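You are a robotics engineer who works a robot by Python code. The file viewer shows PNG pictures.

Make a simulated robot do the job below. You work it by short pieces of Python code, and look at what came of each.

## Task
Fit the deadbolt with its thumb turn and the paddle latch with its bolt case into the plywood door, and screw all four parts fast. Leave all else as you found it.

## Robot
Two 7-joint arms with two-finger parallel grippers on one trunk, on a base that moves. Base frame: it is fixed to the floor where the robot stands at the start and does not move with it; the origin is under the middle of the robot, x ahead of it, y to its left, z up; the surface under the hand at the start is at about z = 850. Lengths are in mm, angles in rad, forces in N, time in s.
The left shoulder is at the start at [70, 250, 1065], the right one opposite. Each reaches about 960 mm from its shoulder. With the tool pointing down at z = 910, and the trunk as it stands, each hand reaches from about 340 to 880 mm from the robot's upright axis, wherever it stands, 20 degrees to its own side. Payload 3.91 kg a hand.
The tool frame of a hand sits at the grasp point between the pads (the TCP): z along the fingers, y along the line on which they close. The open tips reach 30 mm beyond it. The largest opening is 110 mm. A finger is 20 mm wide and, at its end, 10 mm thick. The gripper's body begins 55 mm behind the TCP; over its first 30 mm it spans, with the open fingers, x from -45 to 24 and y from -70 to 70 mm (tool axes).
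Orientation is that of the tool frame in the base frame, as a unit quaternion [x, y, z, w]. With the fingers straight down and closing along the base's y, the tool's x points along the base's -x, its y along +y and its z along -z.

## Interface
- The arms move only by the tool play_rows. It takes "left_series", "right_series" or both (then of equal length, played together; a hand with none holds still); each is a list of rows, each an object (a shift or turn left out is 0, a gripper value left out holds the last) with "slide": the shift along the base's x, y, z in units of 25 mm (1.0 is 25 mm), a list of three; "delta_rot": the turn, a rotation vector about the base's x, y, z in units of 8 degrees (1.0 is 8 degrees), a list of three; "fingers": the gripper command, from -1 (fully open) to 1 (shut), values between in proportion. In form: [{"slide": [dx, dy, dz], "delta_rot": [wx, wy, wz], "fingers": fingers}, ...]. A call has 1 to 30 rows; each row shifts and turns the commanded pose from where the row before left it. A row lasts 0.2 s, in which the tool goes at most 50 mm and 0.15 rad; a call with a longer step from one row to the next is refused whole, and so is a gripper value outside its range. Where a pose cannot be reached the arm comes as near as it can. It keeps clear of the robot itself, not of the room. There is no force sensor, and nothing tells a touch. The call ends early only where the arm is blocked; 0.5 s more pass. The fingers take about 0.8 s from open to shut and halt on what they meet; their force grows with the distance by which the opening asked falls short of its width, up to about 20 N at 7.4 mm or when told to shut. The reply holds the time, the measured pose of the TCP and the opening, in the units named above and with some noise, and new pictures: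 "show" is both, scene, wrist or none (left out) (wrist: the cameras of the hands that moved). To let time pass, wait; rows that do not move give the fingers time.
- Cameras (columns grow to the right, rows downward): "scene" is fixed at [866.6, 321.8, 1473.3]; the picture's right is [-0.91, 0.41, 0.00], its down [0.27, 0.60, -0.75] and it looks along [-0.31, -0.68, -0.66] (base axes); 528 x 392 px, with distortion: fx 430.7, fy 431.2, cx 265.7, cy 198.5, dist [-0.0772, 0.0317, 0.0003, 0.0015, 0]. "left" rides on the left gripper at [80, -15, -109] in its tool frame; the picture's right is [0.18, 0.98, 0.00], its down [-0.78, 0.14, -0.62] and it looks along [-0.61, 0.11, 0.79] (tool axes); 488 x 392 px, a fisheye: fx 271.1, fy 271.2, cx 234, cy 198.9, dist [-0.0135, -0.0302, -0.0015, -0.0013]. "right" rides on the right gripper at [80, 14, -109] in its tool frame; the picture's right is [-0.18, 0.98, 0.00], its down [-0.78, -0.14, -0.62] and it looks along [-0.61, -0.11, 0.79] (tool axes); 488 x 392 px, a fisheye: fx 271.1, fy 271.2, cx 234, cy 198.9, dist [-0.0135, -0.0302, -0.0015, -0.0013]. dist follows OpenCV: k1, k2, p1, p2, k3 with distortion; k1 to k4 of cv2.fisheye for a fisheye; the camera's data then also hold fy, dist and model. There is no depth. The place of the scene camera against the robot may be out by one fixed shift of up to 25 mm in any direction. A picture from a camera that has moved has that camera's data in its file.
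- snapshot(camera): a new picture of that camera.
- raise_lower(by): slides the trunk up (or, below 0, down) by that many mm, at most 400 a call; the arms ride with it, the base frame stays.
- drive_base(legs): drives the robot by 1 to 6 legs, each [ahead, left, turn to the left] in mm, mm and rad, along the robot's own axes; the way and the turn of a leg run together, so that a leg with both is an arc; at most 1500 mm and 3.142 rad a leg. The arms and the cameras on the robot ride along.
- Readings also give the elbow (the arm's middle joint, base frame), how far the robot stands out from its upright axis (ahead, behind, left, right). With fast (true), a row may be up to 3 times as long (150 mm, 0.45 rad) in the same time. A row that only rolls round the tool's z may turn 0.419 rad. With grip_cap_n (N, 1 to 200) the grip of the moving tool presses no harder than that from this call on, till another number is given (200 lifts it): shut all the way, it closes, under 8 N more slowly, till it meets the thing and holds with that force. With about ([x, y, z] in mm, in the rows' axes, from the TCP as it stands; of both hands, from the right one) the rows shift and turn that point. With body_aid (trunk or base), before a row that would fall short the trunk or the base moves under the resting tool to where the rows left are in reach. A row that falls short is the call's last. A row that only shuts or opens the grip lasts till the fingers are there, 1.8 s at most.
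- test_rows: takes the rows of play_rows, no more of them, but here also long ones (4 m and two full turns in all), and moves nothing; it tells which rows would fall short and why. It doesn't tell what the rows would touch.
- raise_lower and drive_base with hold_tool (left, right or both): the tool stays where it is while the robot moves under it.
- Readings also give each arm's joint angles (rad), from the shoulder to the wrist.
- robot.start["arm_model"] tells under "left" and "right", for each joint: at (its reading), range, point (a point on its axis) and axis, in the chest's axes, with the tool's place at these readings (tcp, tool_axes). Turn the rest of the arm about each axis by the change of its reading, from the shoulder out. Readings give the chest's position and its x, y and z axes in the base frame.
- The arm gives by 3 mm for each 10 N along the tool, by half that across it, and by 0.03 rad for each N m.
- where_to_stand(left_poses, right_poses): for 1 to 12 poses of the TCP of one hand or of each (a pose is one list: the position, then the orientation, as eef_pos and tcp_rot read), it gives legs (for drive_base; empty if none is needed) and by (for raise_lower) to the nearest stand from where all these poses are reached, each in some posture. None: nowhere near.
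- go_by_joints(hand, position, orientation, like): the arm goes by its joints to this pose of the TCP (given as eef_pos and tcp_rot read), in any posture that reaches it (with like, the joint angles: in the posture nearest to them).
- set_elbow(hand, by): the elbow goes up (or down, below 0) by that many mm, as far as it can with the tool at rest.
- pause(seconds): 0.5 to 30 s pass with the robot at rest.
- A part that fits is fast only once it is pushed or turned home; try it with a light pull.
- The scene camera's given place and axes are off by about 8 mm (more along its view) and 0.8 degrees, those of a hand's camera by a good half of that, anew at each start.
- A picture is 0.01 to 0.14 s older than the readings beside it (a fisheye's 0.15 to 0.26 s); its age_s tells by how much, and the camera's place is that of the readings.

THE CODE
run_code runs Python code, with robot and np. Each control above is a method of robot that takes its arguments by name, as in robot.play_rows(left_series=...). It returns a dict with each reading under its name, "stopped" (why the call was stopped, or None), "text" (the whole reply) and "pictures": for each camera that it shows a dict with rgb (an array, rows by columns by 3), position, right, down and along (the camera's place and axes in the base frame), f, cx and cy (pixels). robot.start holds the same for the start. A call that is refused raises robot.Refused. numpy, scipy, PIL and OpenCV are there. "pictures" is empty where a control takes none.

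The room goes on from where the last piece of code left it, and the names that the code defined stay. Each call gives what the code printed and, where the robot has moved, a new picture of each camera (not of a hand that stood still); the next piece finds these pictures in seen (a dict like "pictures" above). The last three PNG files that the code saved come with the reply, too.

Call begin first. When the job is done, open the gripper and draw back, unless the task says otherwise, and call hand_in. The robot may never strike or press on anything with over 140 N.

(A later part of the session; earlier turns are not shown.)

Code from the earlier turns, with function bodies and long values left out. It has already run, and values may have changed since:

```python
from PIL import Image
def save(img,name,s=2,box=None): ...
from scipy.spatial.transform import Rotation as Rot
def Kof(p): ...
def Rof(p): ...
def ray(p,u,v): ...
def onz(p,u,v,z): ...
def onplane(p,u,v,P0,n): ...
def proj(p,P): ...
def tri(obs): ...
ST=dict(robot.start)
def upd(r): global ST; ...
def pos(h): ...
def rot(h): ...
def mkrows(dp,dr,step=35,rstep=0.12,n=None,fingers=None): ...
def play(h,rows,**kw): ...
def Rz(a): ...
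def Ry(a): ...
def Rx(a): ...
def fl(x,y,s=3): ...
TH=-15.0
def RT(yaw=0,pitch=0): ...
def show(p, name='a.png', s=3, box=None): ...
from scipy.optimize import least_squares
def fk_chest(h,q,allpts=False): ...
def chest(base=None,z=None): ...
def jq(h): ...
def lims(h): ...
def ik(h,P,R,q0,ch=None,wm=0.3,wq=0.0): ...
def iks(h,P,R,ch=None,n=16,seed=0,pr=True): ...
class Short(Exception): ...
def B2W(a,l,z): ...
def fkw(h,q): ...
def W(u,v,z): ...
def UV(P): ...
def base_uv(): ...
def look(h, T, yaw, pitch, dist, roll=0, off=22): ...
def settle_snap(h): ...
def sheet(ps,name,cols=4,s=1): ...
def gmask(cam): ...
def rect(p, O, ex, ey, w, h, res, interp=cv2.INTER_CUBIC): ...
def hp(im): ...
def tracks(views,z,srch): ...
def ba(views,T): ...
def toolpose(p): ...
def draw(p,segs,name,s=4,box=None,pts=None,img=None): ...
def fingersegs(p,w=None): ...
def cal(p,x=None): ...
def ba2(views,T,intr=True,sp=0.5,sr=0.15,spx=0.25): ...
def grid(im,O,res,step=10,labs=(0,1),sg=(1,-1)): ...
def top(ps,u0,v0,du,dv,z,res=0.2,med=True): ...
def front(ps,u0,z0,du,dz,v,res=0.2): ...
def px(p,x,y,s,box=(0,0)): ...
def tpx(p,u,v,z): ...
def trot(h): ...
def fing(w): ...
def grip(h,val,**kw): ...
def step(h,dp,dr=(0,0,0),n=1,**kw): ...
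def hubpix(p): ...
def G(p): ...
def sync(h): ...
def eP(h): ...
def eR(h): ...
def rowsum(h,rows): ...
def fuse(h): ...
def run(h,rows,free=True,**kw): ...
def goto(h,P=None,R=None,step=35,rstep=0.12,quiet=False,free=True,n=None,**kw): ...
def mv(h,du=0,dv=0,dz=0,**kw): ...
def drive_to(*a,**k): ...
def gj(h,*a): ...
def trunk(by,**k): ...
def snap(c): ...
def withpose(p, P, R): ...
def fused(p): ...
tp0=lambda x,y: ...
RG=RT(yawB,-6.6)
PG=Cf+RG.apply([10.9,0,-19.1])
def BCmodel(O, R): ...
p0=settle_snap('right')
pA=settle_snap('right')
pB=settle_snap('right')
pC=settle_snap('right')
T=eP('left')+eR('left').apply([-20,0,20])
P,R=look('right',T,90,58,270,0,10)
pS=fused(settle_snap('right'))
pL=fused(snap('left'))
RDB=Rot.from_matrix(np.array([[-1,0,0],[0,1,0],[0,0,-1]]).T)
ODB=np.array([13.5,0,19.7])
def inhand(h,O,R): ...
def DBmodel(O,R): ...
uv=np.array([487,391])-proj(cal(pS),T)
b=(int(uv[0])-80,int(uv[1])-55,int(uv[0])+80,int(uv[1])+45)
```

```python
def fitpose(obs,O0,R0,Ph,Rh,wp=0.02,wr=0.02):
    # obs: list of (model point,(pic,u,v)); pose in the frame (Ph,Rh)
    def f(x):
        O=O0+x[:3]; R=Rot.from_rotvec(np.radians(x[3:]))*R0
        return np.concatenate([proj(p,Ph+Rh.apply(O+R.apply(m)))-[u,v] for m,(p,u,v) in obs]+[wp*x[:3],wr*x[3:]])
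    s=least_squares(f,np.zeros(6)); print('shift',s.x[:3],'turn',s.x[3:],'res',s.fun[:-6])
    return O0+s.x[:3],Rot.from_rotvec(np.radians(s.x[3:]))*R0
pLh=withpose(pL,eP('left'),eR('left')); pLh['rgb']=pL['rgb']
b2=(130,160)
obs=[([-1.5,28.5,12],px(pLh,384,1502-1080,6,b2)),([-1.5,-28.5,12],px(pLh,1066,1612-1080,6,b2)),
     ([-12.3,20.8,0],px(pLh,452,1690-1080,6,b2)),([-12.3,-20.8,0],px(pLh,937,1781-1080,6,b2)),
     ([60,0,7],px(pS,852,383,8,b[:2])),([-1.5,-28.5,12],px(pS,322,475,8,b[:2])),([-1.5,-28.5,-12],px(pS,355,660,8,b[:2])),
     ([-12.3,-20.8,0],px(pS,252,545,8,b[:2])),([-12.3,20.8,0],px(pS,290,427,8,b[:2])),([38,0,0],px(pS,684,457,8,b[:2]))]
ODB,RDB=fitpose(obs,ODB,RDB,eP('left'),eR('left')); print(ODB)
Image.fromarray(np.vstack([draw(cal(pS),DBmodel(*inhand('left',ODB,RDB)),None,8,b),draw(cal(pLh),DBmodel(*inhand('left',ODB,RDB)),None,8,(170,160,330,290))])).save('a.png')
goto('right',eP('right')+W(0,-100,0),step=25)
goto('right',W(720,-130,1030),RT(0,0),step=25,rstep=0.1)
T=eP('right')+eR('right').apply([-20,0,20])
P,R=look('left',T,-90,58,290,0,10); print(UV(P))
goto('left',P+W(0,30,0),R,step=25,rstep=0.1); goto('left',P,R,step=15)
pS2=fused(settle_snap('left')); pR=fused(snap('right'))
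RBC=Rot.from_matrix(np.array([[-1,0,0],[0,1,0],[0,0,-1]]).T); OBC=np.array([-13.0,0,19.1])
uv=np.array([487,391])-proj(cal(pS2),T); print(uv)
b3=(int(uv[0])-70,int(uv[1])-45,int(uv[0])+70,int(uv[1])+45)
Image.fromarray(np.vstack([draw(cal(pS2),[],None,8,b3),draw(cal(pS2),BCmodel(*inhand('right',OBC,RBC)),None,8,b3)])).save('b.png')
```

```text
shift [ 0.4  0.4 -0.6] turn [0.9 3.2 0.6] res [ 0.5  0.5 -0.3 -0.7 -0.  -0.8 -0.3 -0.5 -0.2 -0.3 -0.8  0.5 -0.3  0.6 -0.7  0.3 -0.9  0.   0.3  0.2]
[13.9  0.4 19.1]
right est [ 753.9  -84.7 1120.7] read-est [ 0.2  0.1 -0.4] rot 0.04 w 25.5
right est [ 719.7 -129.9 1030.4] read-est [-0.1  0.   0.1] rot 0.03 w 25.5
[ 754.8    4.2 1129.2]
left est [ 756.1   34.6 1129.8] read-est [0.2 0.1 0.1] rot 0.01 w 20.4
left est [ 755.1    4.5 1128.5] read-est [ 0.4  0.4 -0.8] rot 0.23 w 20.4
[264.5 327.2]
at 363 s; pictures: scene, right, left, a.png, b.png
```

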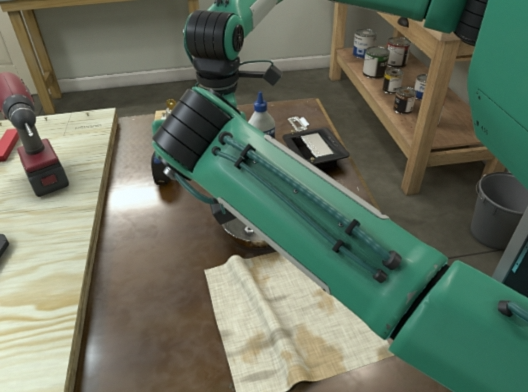

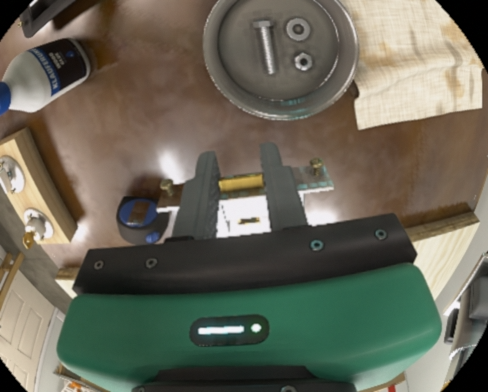

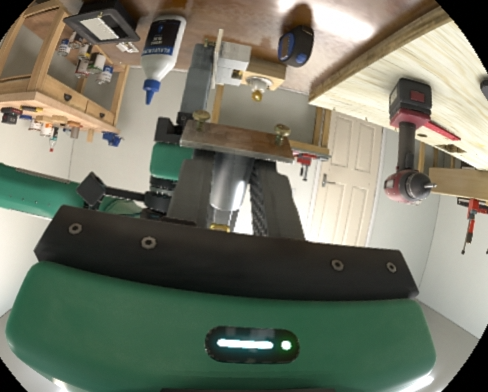

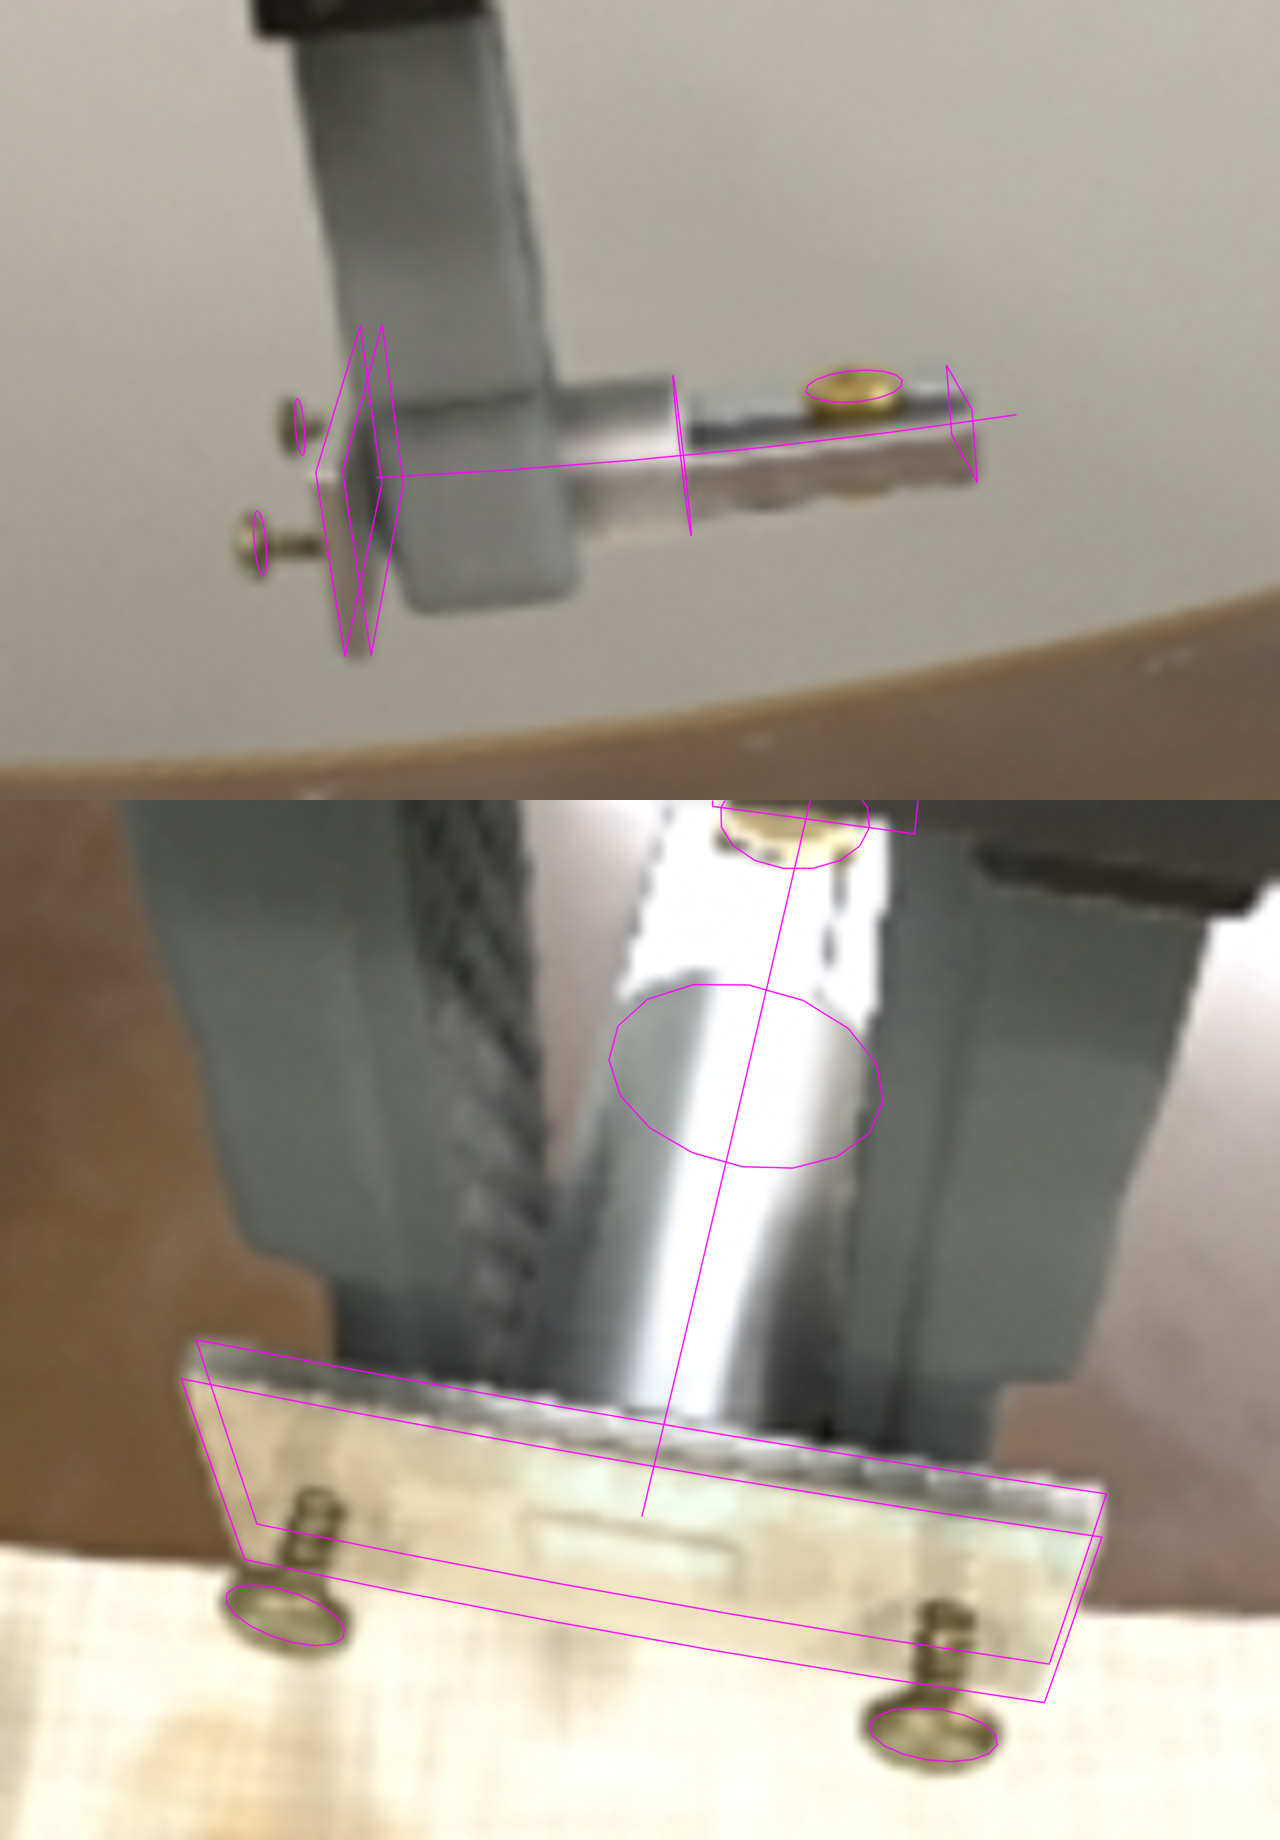

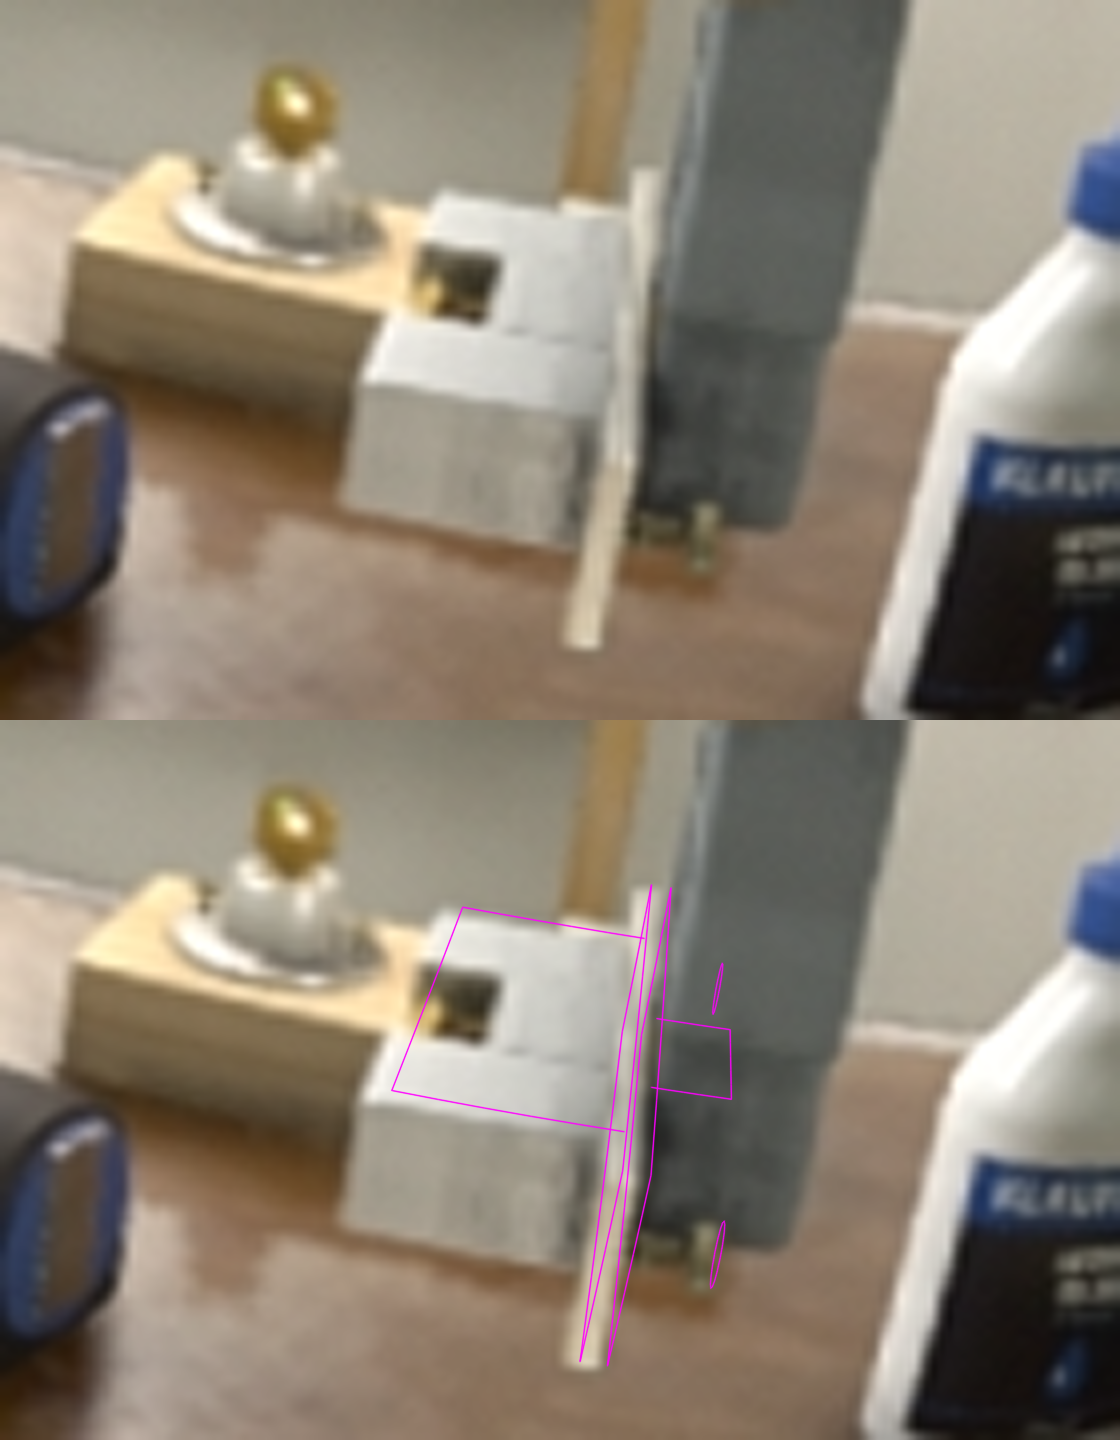

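```python
pRh=withpose(pR,eP('right'),eR('right'))
obs=[([-1.5,53.6,12.5],px(pRh,140,808-540,6,b2)),([-1.5,-53.6,12.5],px(pRh,1206,671-540,6,b2)),
     ([-12.8,45.7,0],px(pRh,242,952-540,6,b2)),([-12.8,-45.7,0],px(pRh,1143,822-540,6,b2)),
     ([-13,12.6,6],px(pRh,578,889-540,6,b2)),([-13,-12.6,6],px(pRh,838,851-540,6,b2)),
     ([-1.5,53.6,12.5],px(pS2,622,467,8,b3[:2])),([-1.5,53.6,-12.5],px(pS2,583,648,8,b3[:2])),([-1.5,-53.6,12.5],px(pS2,646,168,8,b3[:2])),
     ([26.5,36,8.8],px(pS2,365,380,8,b3[:2])),([26.5,36,-8.8],px(pS2,340,503,8,b3[:2])),([26.5,-36,8.8],px(pS2,440,192,8,b3[:2])),([-12.8,45.7,0],px(pS2,705,538,8,b3[:2]))]
OBC,RBC=fitpose(obs,OBC,RBC,eP('right'),eR('right')); print(OBC)
goto('left',eP('left')+W(0,100,0),step=25)
goto('left',B2W(520,200,1230),RT(0,5),step=25,rstep=0.1)
goto('right',B2W(520,-200,1230),RT(0,5),step=25,rstep=0.1)
drive_to(71,0); drive_to(71,-690); print(ST['left_width'],ST['right_width'])
drive_to(260,-960); drive_to(600,-1250); drive_to(1100,-1250,90); drive_to(1290,-1160,90)
print(ST['left_width'],ST['right_width'])
```

```text
shift [-2.   0.2  0.8] turn [-0.1 -0.5 -0.2] res [-0.5  0.5  0.8  1.5 -1.4 -1.3  0.3 -1.6  0.6  0.6  0.6  0.4  0.4  1.2  1.1  0.1  0.1 -0.2 -1.1  0.3 -1.2 -0.4 -0.7 -0.2  0.4 -0.2]
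[-15.    0.2  19.9]
left est [ 754.2  104.  1129.2] read-est [-1.  -0.5  0.8] rot 0.11 w 20.4
left est [ 620.7  205.8 1230.4] read-est [0.2 0.2 0. ] rot 0.00 w 20.4
right est [ 619.7 -195.1 1231. ] read-est [-0.3  0.1  0.3] rot 0.07 w 25.5
base [71.4 -1.2  0.3] stopped None []
base [  71.9 -703.6    0.4] stopped None []
20.4 25.5
base [ 266.4 -959.     0.3] stopped None []
base [  601.8 -1241.9     0.8] stopped None []
base [ 1103.  -1254.1    91.8] stopped None []
base [ 1289.  -1155.1    89.6] stopped None []
20.4 25.5
at 391 s; pictures: scene, right, left
```

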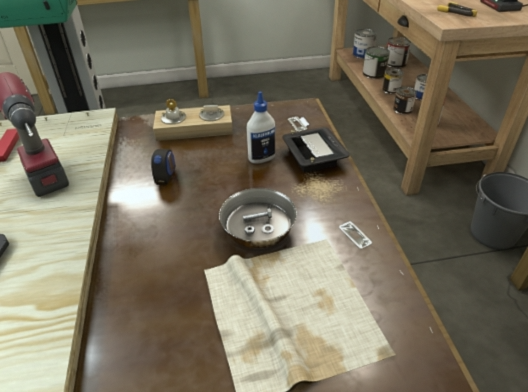

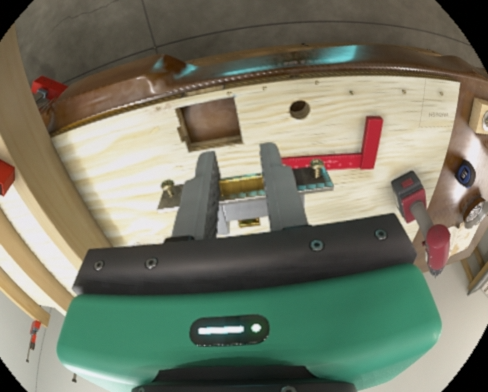

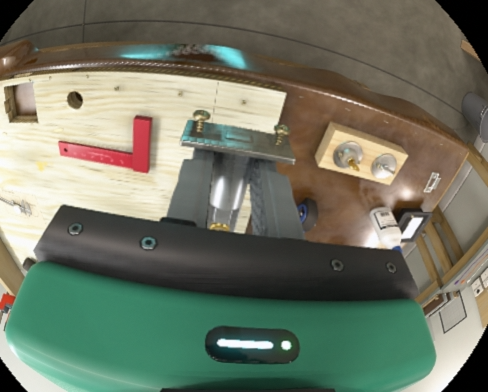

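```python
tt_=np.linspace(0,2*np.pi,25)
VE=lambda u:-573.6+(u-1350)*0.0032
def DOOR():
    S=[[W(u,VE(u),885.5) for u in np.linspace(1200,1750,12)],[W(u,VE(u),850) for u in np.linspace(1200,1750,12)],
       [W(1389.8+19.8*np.cos(t),-513+19.8*np.sin(t),885.5) for t in tt_],
       [W(1390.1+12*np.cos(t),VE(1390),867.8+12*np.sin(t)) for t in tt_],
       [W(u,VE(u),z) for u,z in [(1522,857),(1598,857),(1598,878.6),(1522,878.6),(1522,857)]],
       [W(u,v,885.5) for u,v in [(1505.2,-456.9),(1614.4,-456.5),(1614.5,-482.5),(1622.4,-482.5),(1622.5,-516.3),(1614.6,-516.3),(1614.7,-555.5),(1505.5,-555.8),(1505.2,-456.9)]]]
    S+=[[W(u+4*np.cos(t),v+4*np.sin(t),886) for t in tt_] for u,v in [(1355,-565.2),(1450,-565),(1512,-564.6)]]
    return [(np.array(s),(0,255,0)) for s in S]
YD=90.18; RP=Rz(TH+YD); dI=RP.apply([1,0,0])
HD=W(1390.1,VE(1390),867.8)
def hand_for(O,R,Oh,Rh): 
    Rr=R*Rh.inv(); return O-Rr.apply(Oh),Rr
goto('right',W(1620,-680,1150),RT(90,5),step=25)
P,R=hand_for(HD-dI*(73+25),RP,ODB,RDB); print(UV(P))
goto('left',W(1300,-680,1100),RT(90,3),step=25)
goto('left',P+[0,0,60],R,step=25)
p1=fused(settle_snap('left'))
goto('left',P,R,step=15)
p2=fused(settle_snap('left'))
print(jq('left').round(2).tolist(),UV(ST['left_elbow']))
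Image.fromarray(np.vstack([draw(cal(p),DOOR(),None,4,(90,130,488,330)) for p in (p1,p2)])).save('a.png')
```

```text
right est [1620.3 -680.  1150.1] read-est [0.1 0.  0. ] rot 0.08 w 25.5
[1391.  -658.7  887.7]
left est [1299.5 -679.2 1101.1] read-est [-0.1  0.2  0.3] rot 0.02 w 20.4
left est [1390.9 -657.2  944.6] read-est [-0.   0.7 -1.4] rot 0.09 w 20.4
left est [1391.3 -659.   888.5] read-est [ 0.5 -0.4  1.1] rot 0.21 w 20.4
[1.75, -0.0, -2.03, 1.66, 1.66, -1.13, 1.63] [1059.4 -693.4 1244.3]
at 401 s; pictures: scene, right, left, a.png
```

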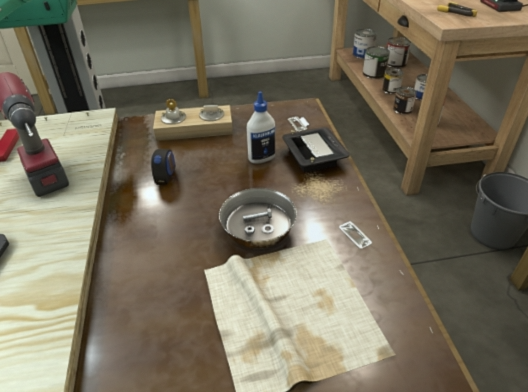

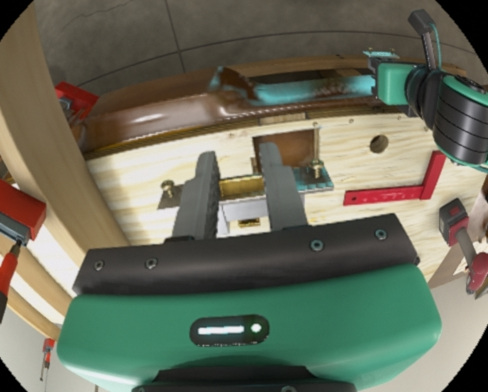

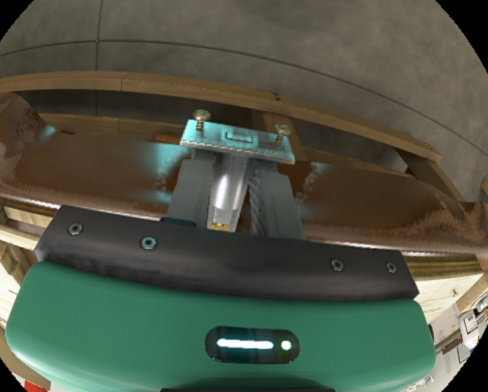

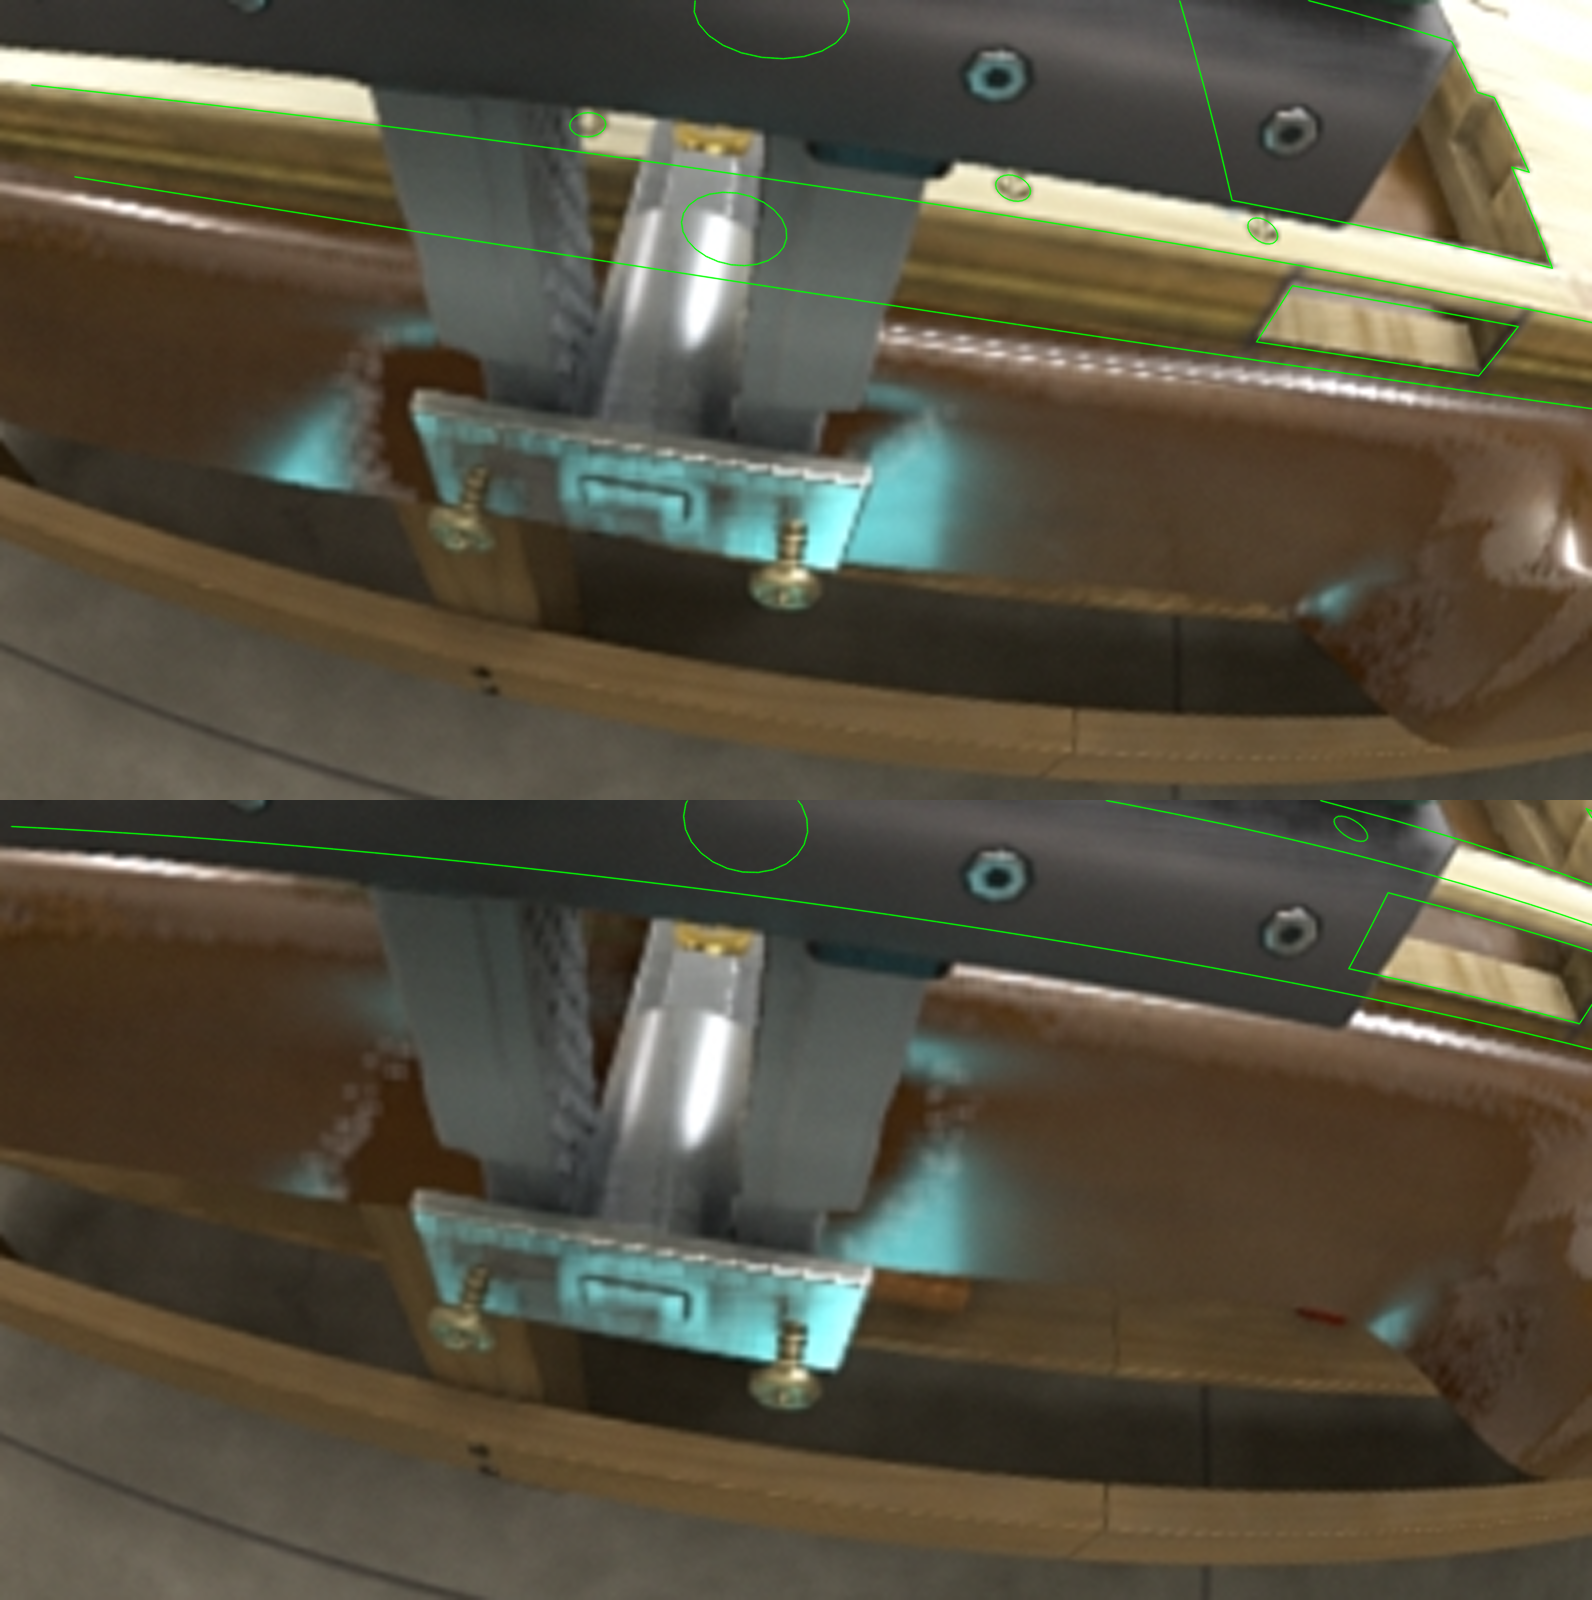

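```python
ims=[]
for gap in (78,68,55,42):
    P,R=hand_for(HD-dI*gap,RP,ODB,RDB)
    goto('left',P,R,step=4,free=gap>73)
    p=fused(settle_snap('left')); ims.append(draw(cal(p),DOOR(),None,4,(130,160,400,290)))
    if abs((pos('left')-eP('left'))@dI)>2.5: print('push back'); break
sheet(ims,'a.png',2,0.75)
```

```text
left est [1391.  -639.1  887.9] read-est [ 0.3 -0.9  0.4] rot 0.20 w 20.4
left est [1390.9 -628.7  887.7] read-est [ 0.2 -5.7  1.2] rot 0.46 w 20.4
push back
at 404 s; pictures: scene, left, a.png
```

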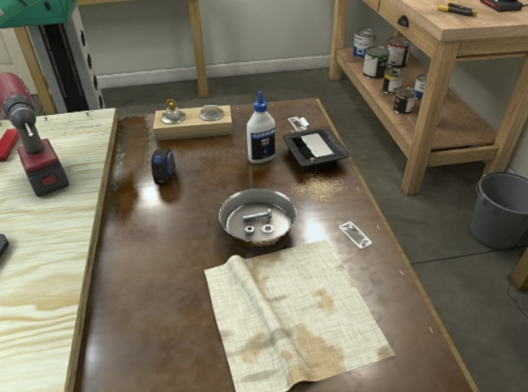

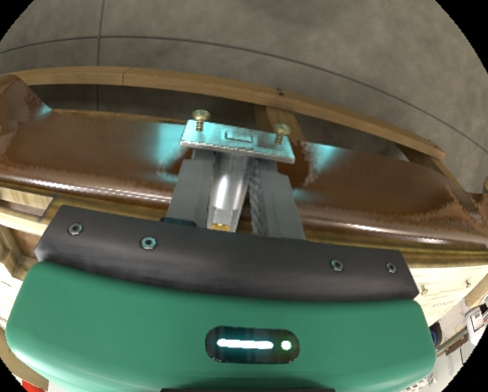

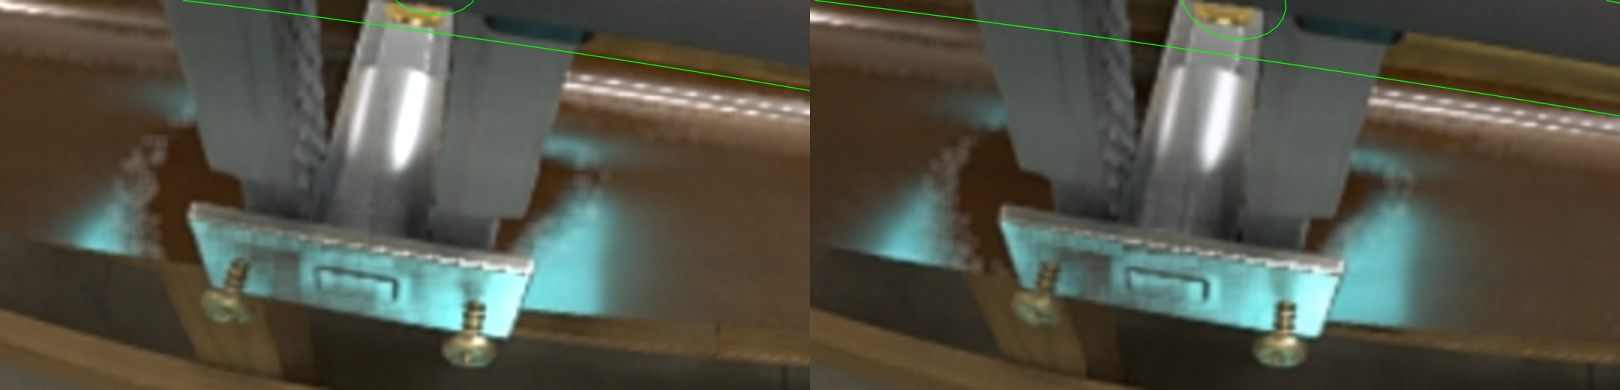

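```python
P,R=hand_for(HD-dI*77,RP,ODB,RDB); goto('left',P,R,step=5)
T=HD-dI*5
P,R=look('right',T,165,35,250,0,12); print(UV(P))
goto('right',P+W(40,0,40),R,step=25,rstep=0.1); goto('right',P,R,step=15)
p=fused(settle_snap('right')); print(UV(ST['right_elbow']))
def around(p,T,w=60,h=40):
    uv=np.array([487,391])-proj(cal(p),T); x,y=int(uv[0]),int(uv[1]); x=min(max(x,w),488-w); y=min(max(y,h),392-h); return (x-w,y-h,x+w,y+h)
b=around(p,T,70,45); pS3=p
Image.fromarray(np.vstack([draw(cal(p),[],None,9,b),draw(cal(p),DOOR()+DBmodel(*inhand('left',ODB,RDB)),None,9,b)])).save('a.png')
```

```text
left est [1390.8 -638.1  887.6] read-est [-0.1 -1.  -0.1] rot 0.20 w 20.4
[1446.7 -579.1  994.9]
right est [1485.4 -580.  1034.7] read-est [-0.2 -0.2 -0. ] rot 0.02 w 25.5
right est [1448.  -578.9  996.5] read-est [1.3 0.3 1.6] rot 0.05 w 26.7
[1848.3 -833.5 1160.2]
at 410 s; pictures: scene, right, left, a.png
```

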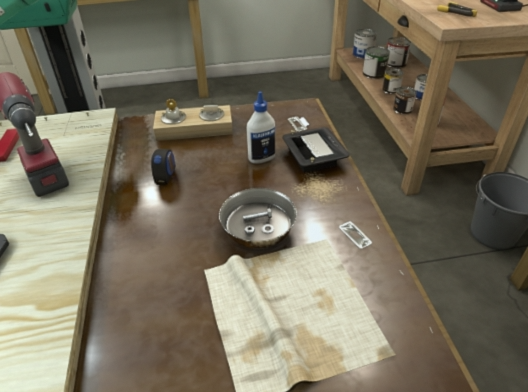

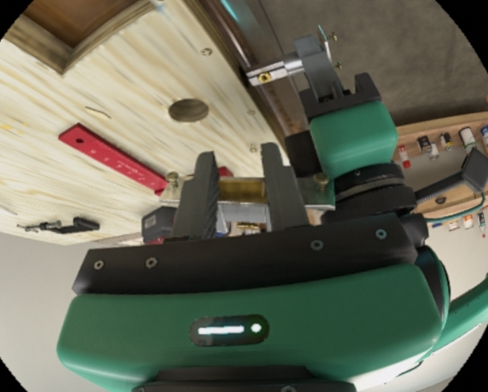

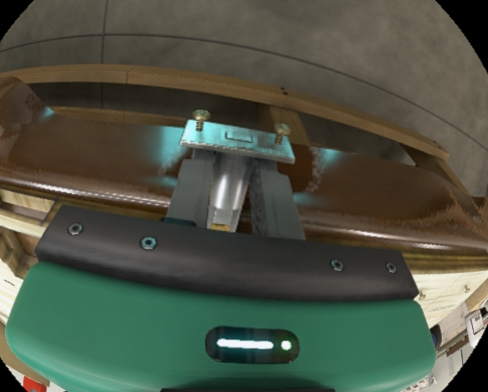

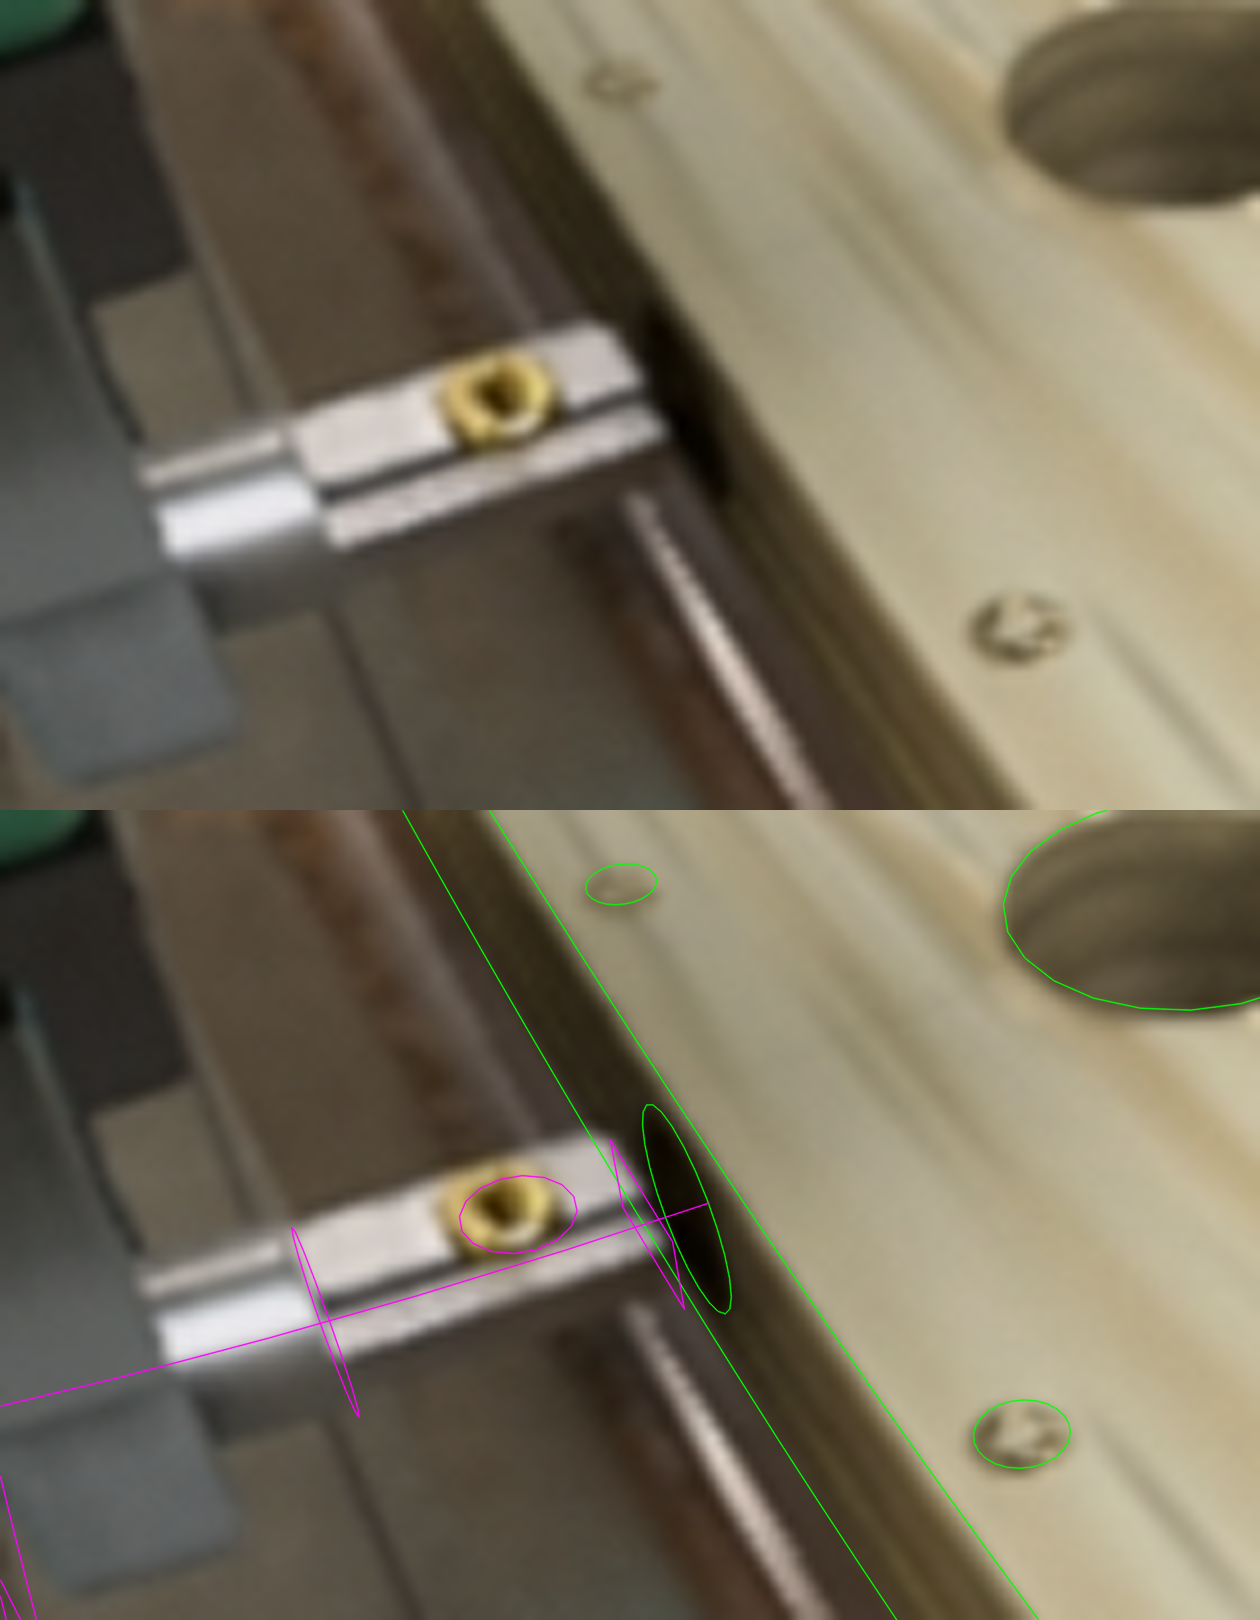

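```python
goto('right',eP('right')+W(30,5,30),step=8)
p=fused(settle_snap('right')); pl=fused(snap('left'))
Image.fromarray(np.vstack([draw(cal(q_),[],None,6,(130,150,360,260)) for q_ in (pR,pS3,p)])).save('a.png')
```

```text
right est [1477.7 -573.9 1025.6] read-est [-0.6 -0.1 -1.4] rot 0.09 w 26.7
at 412 s; pictures: scene, right, a.png
```

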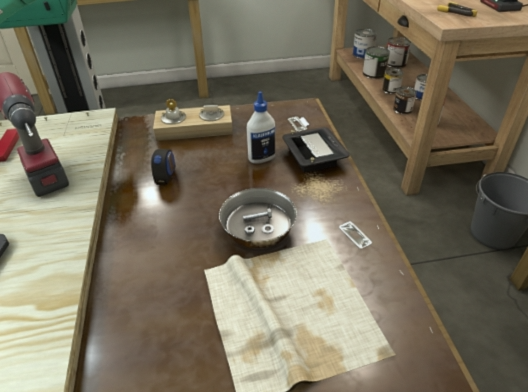

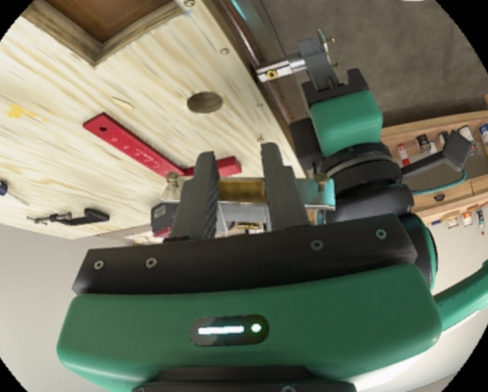

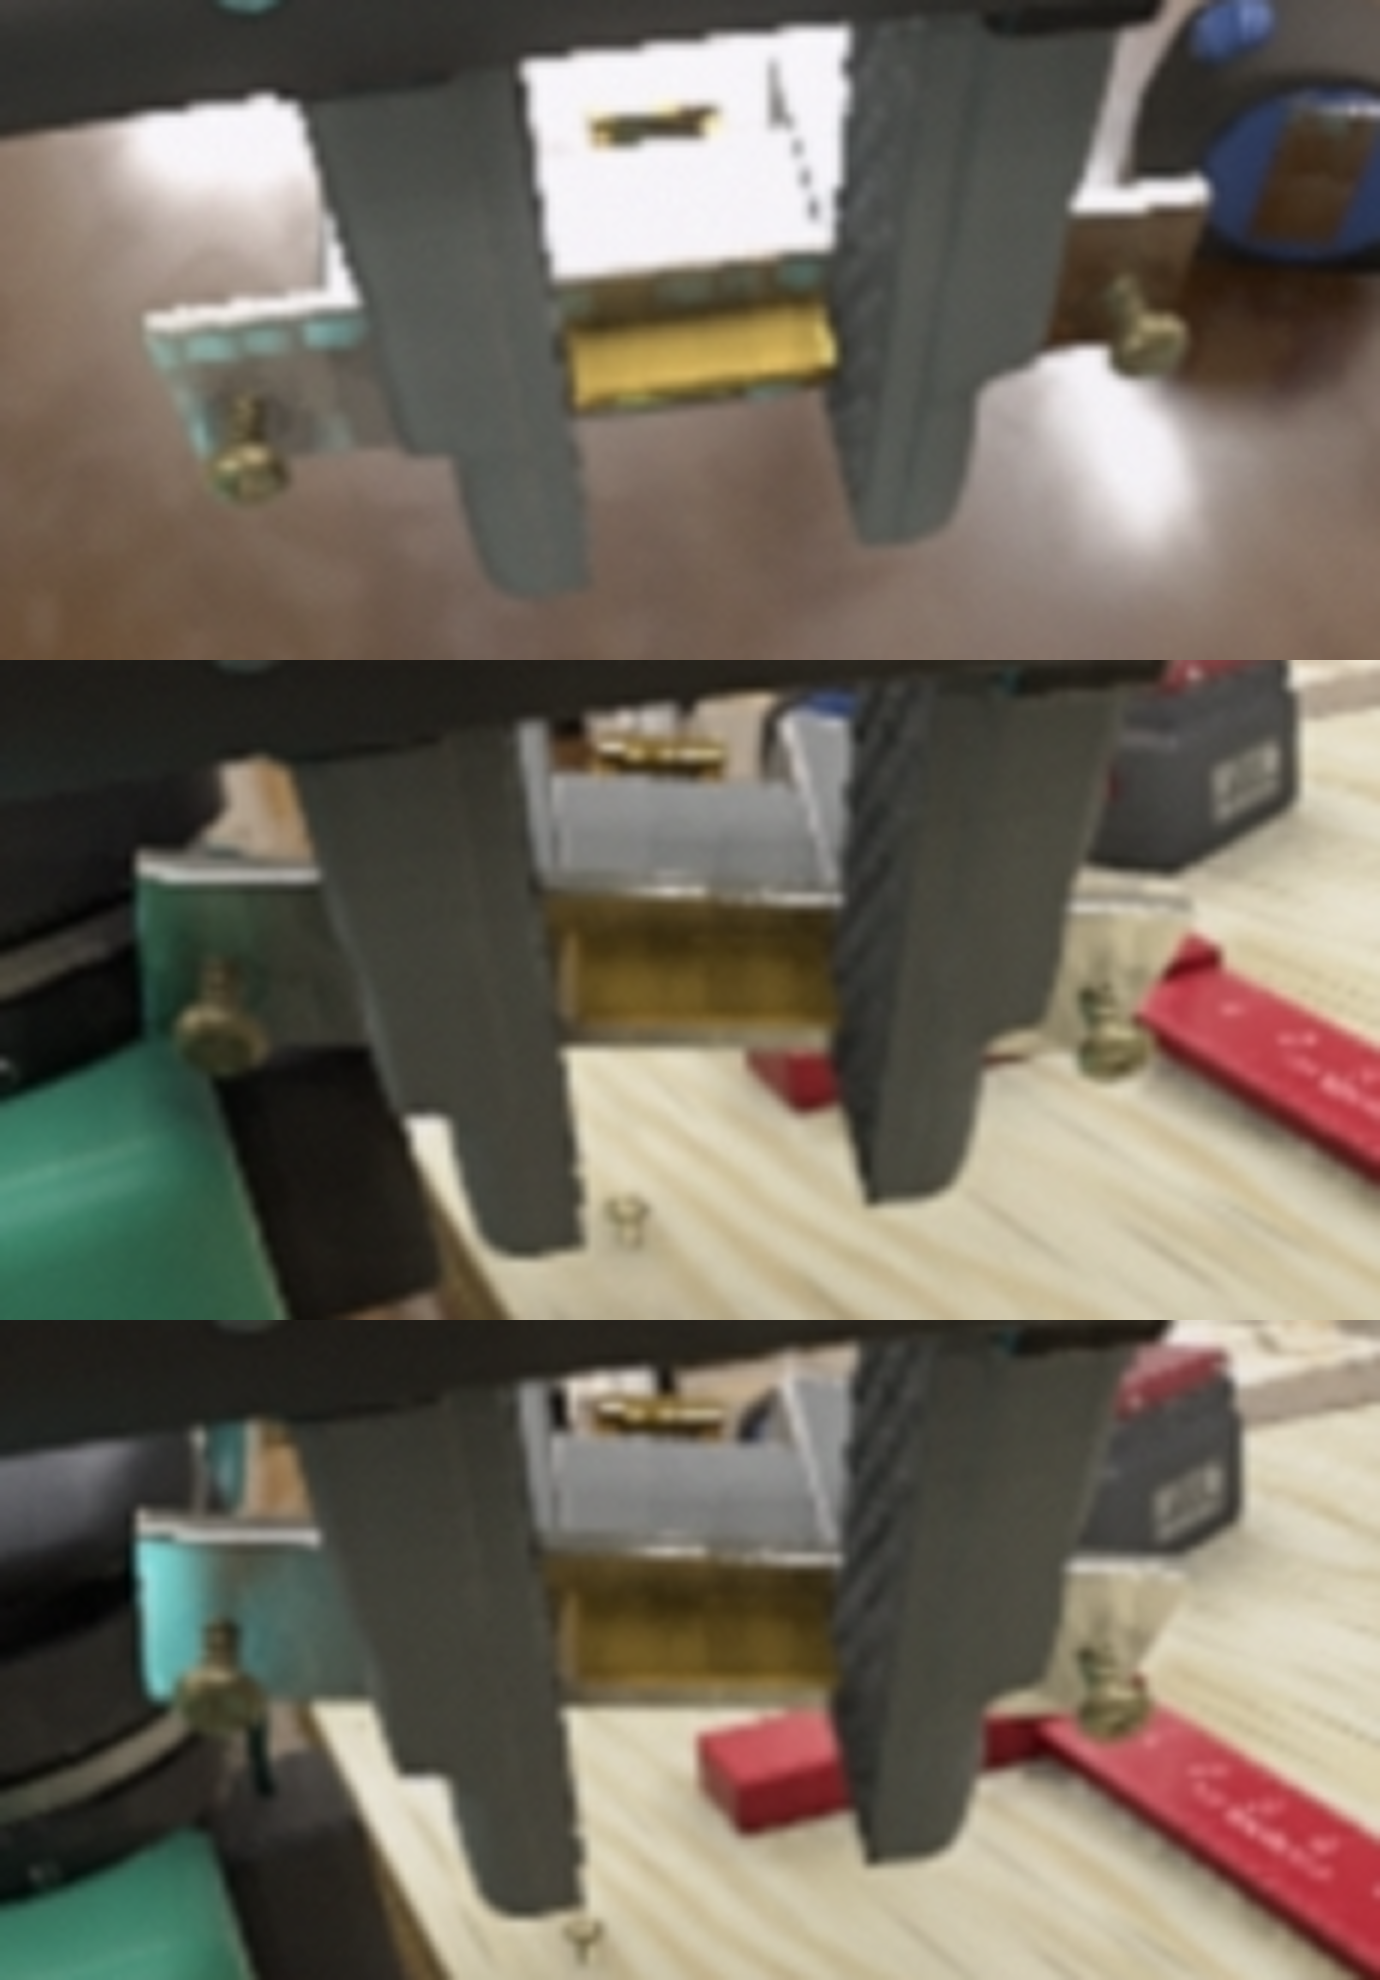

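```python
goto('right',W(1560,-480,1040),RT(120,10),step=12,rstep=0.06)
goto('right',W(1590,-380,990),RT(90,-5),step=12,rstep=0.06)
goto('right',W(1590,-380,935),step=8)
p0=settle_snap('right')
goto('right',W(1590,-380,920),step=2,free=False)
p1=settle_snap('right')
Image.fromarray(np.vstack([draw(cal(q_),[],None,5,(130,150,360,260)) for q_ in (p0,p1)])).save('a.png')
```

```text
right est [1558.3 -480.6 1040.7] read-est [-0.7 -0.3  0.3] rot 0.04 w 26.7
right est [1589.2 -380.8  990.5] read-est [-0.5 -0.4  0.2] rot 0.05 w 26.7
right est [1590.5 -379.6  934.5] read-est [ 0.7  0.5 -0.6] rot 0.07 w 26.6
right est [1590. -380.  920.] read-est [-0.3  0.4  0.8] rot 0.28 w 25.8
at 424 s; pictures: scene, right, a.png
```

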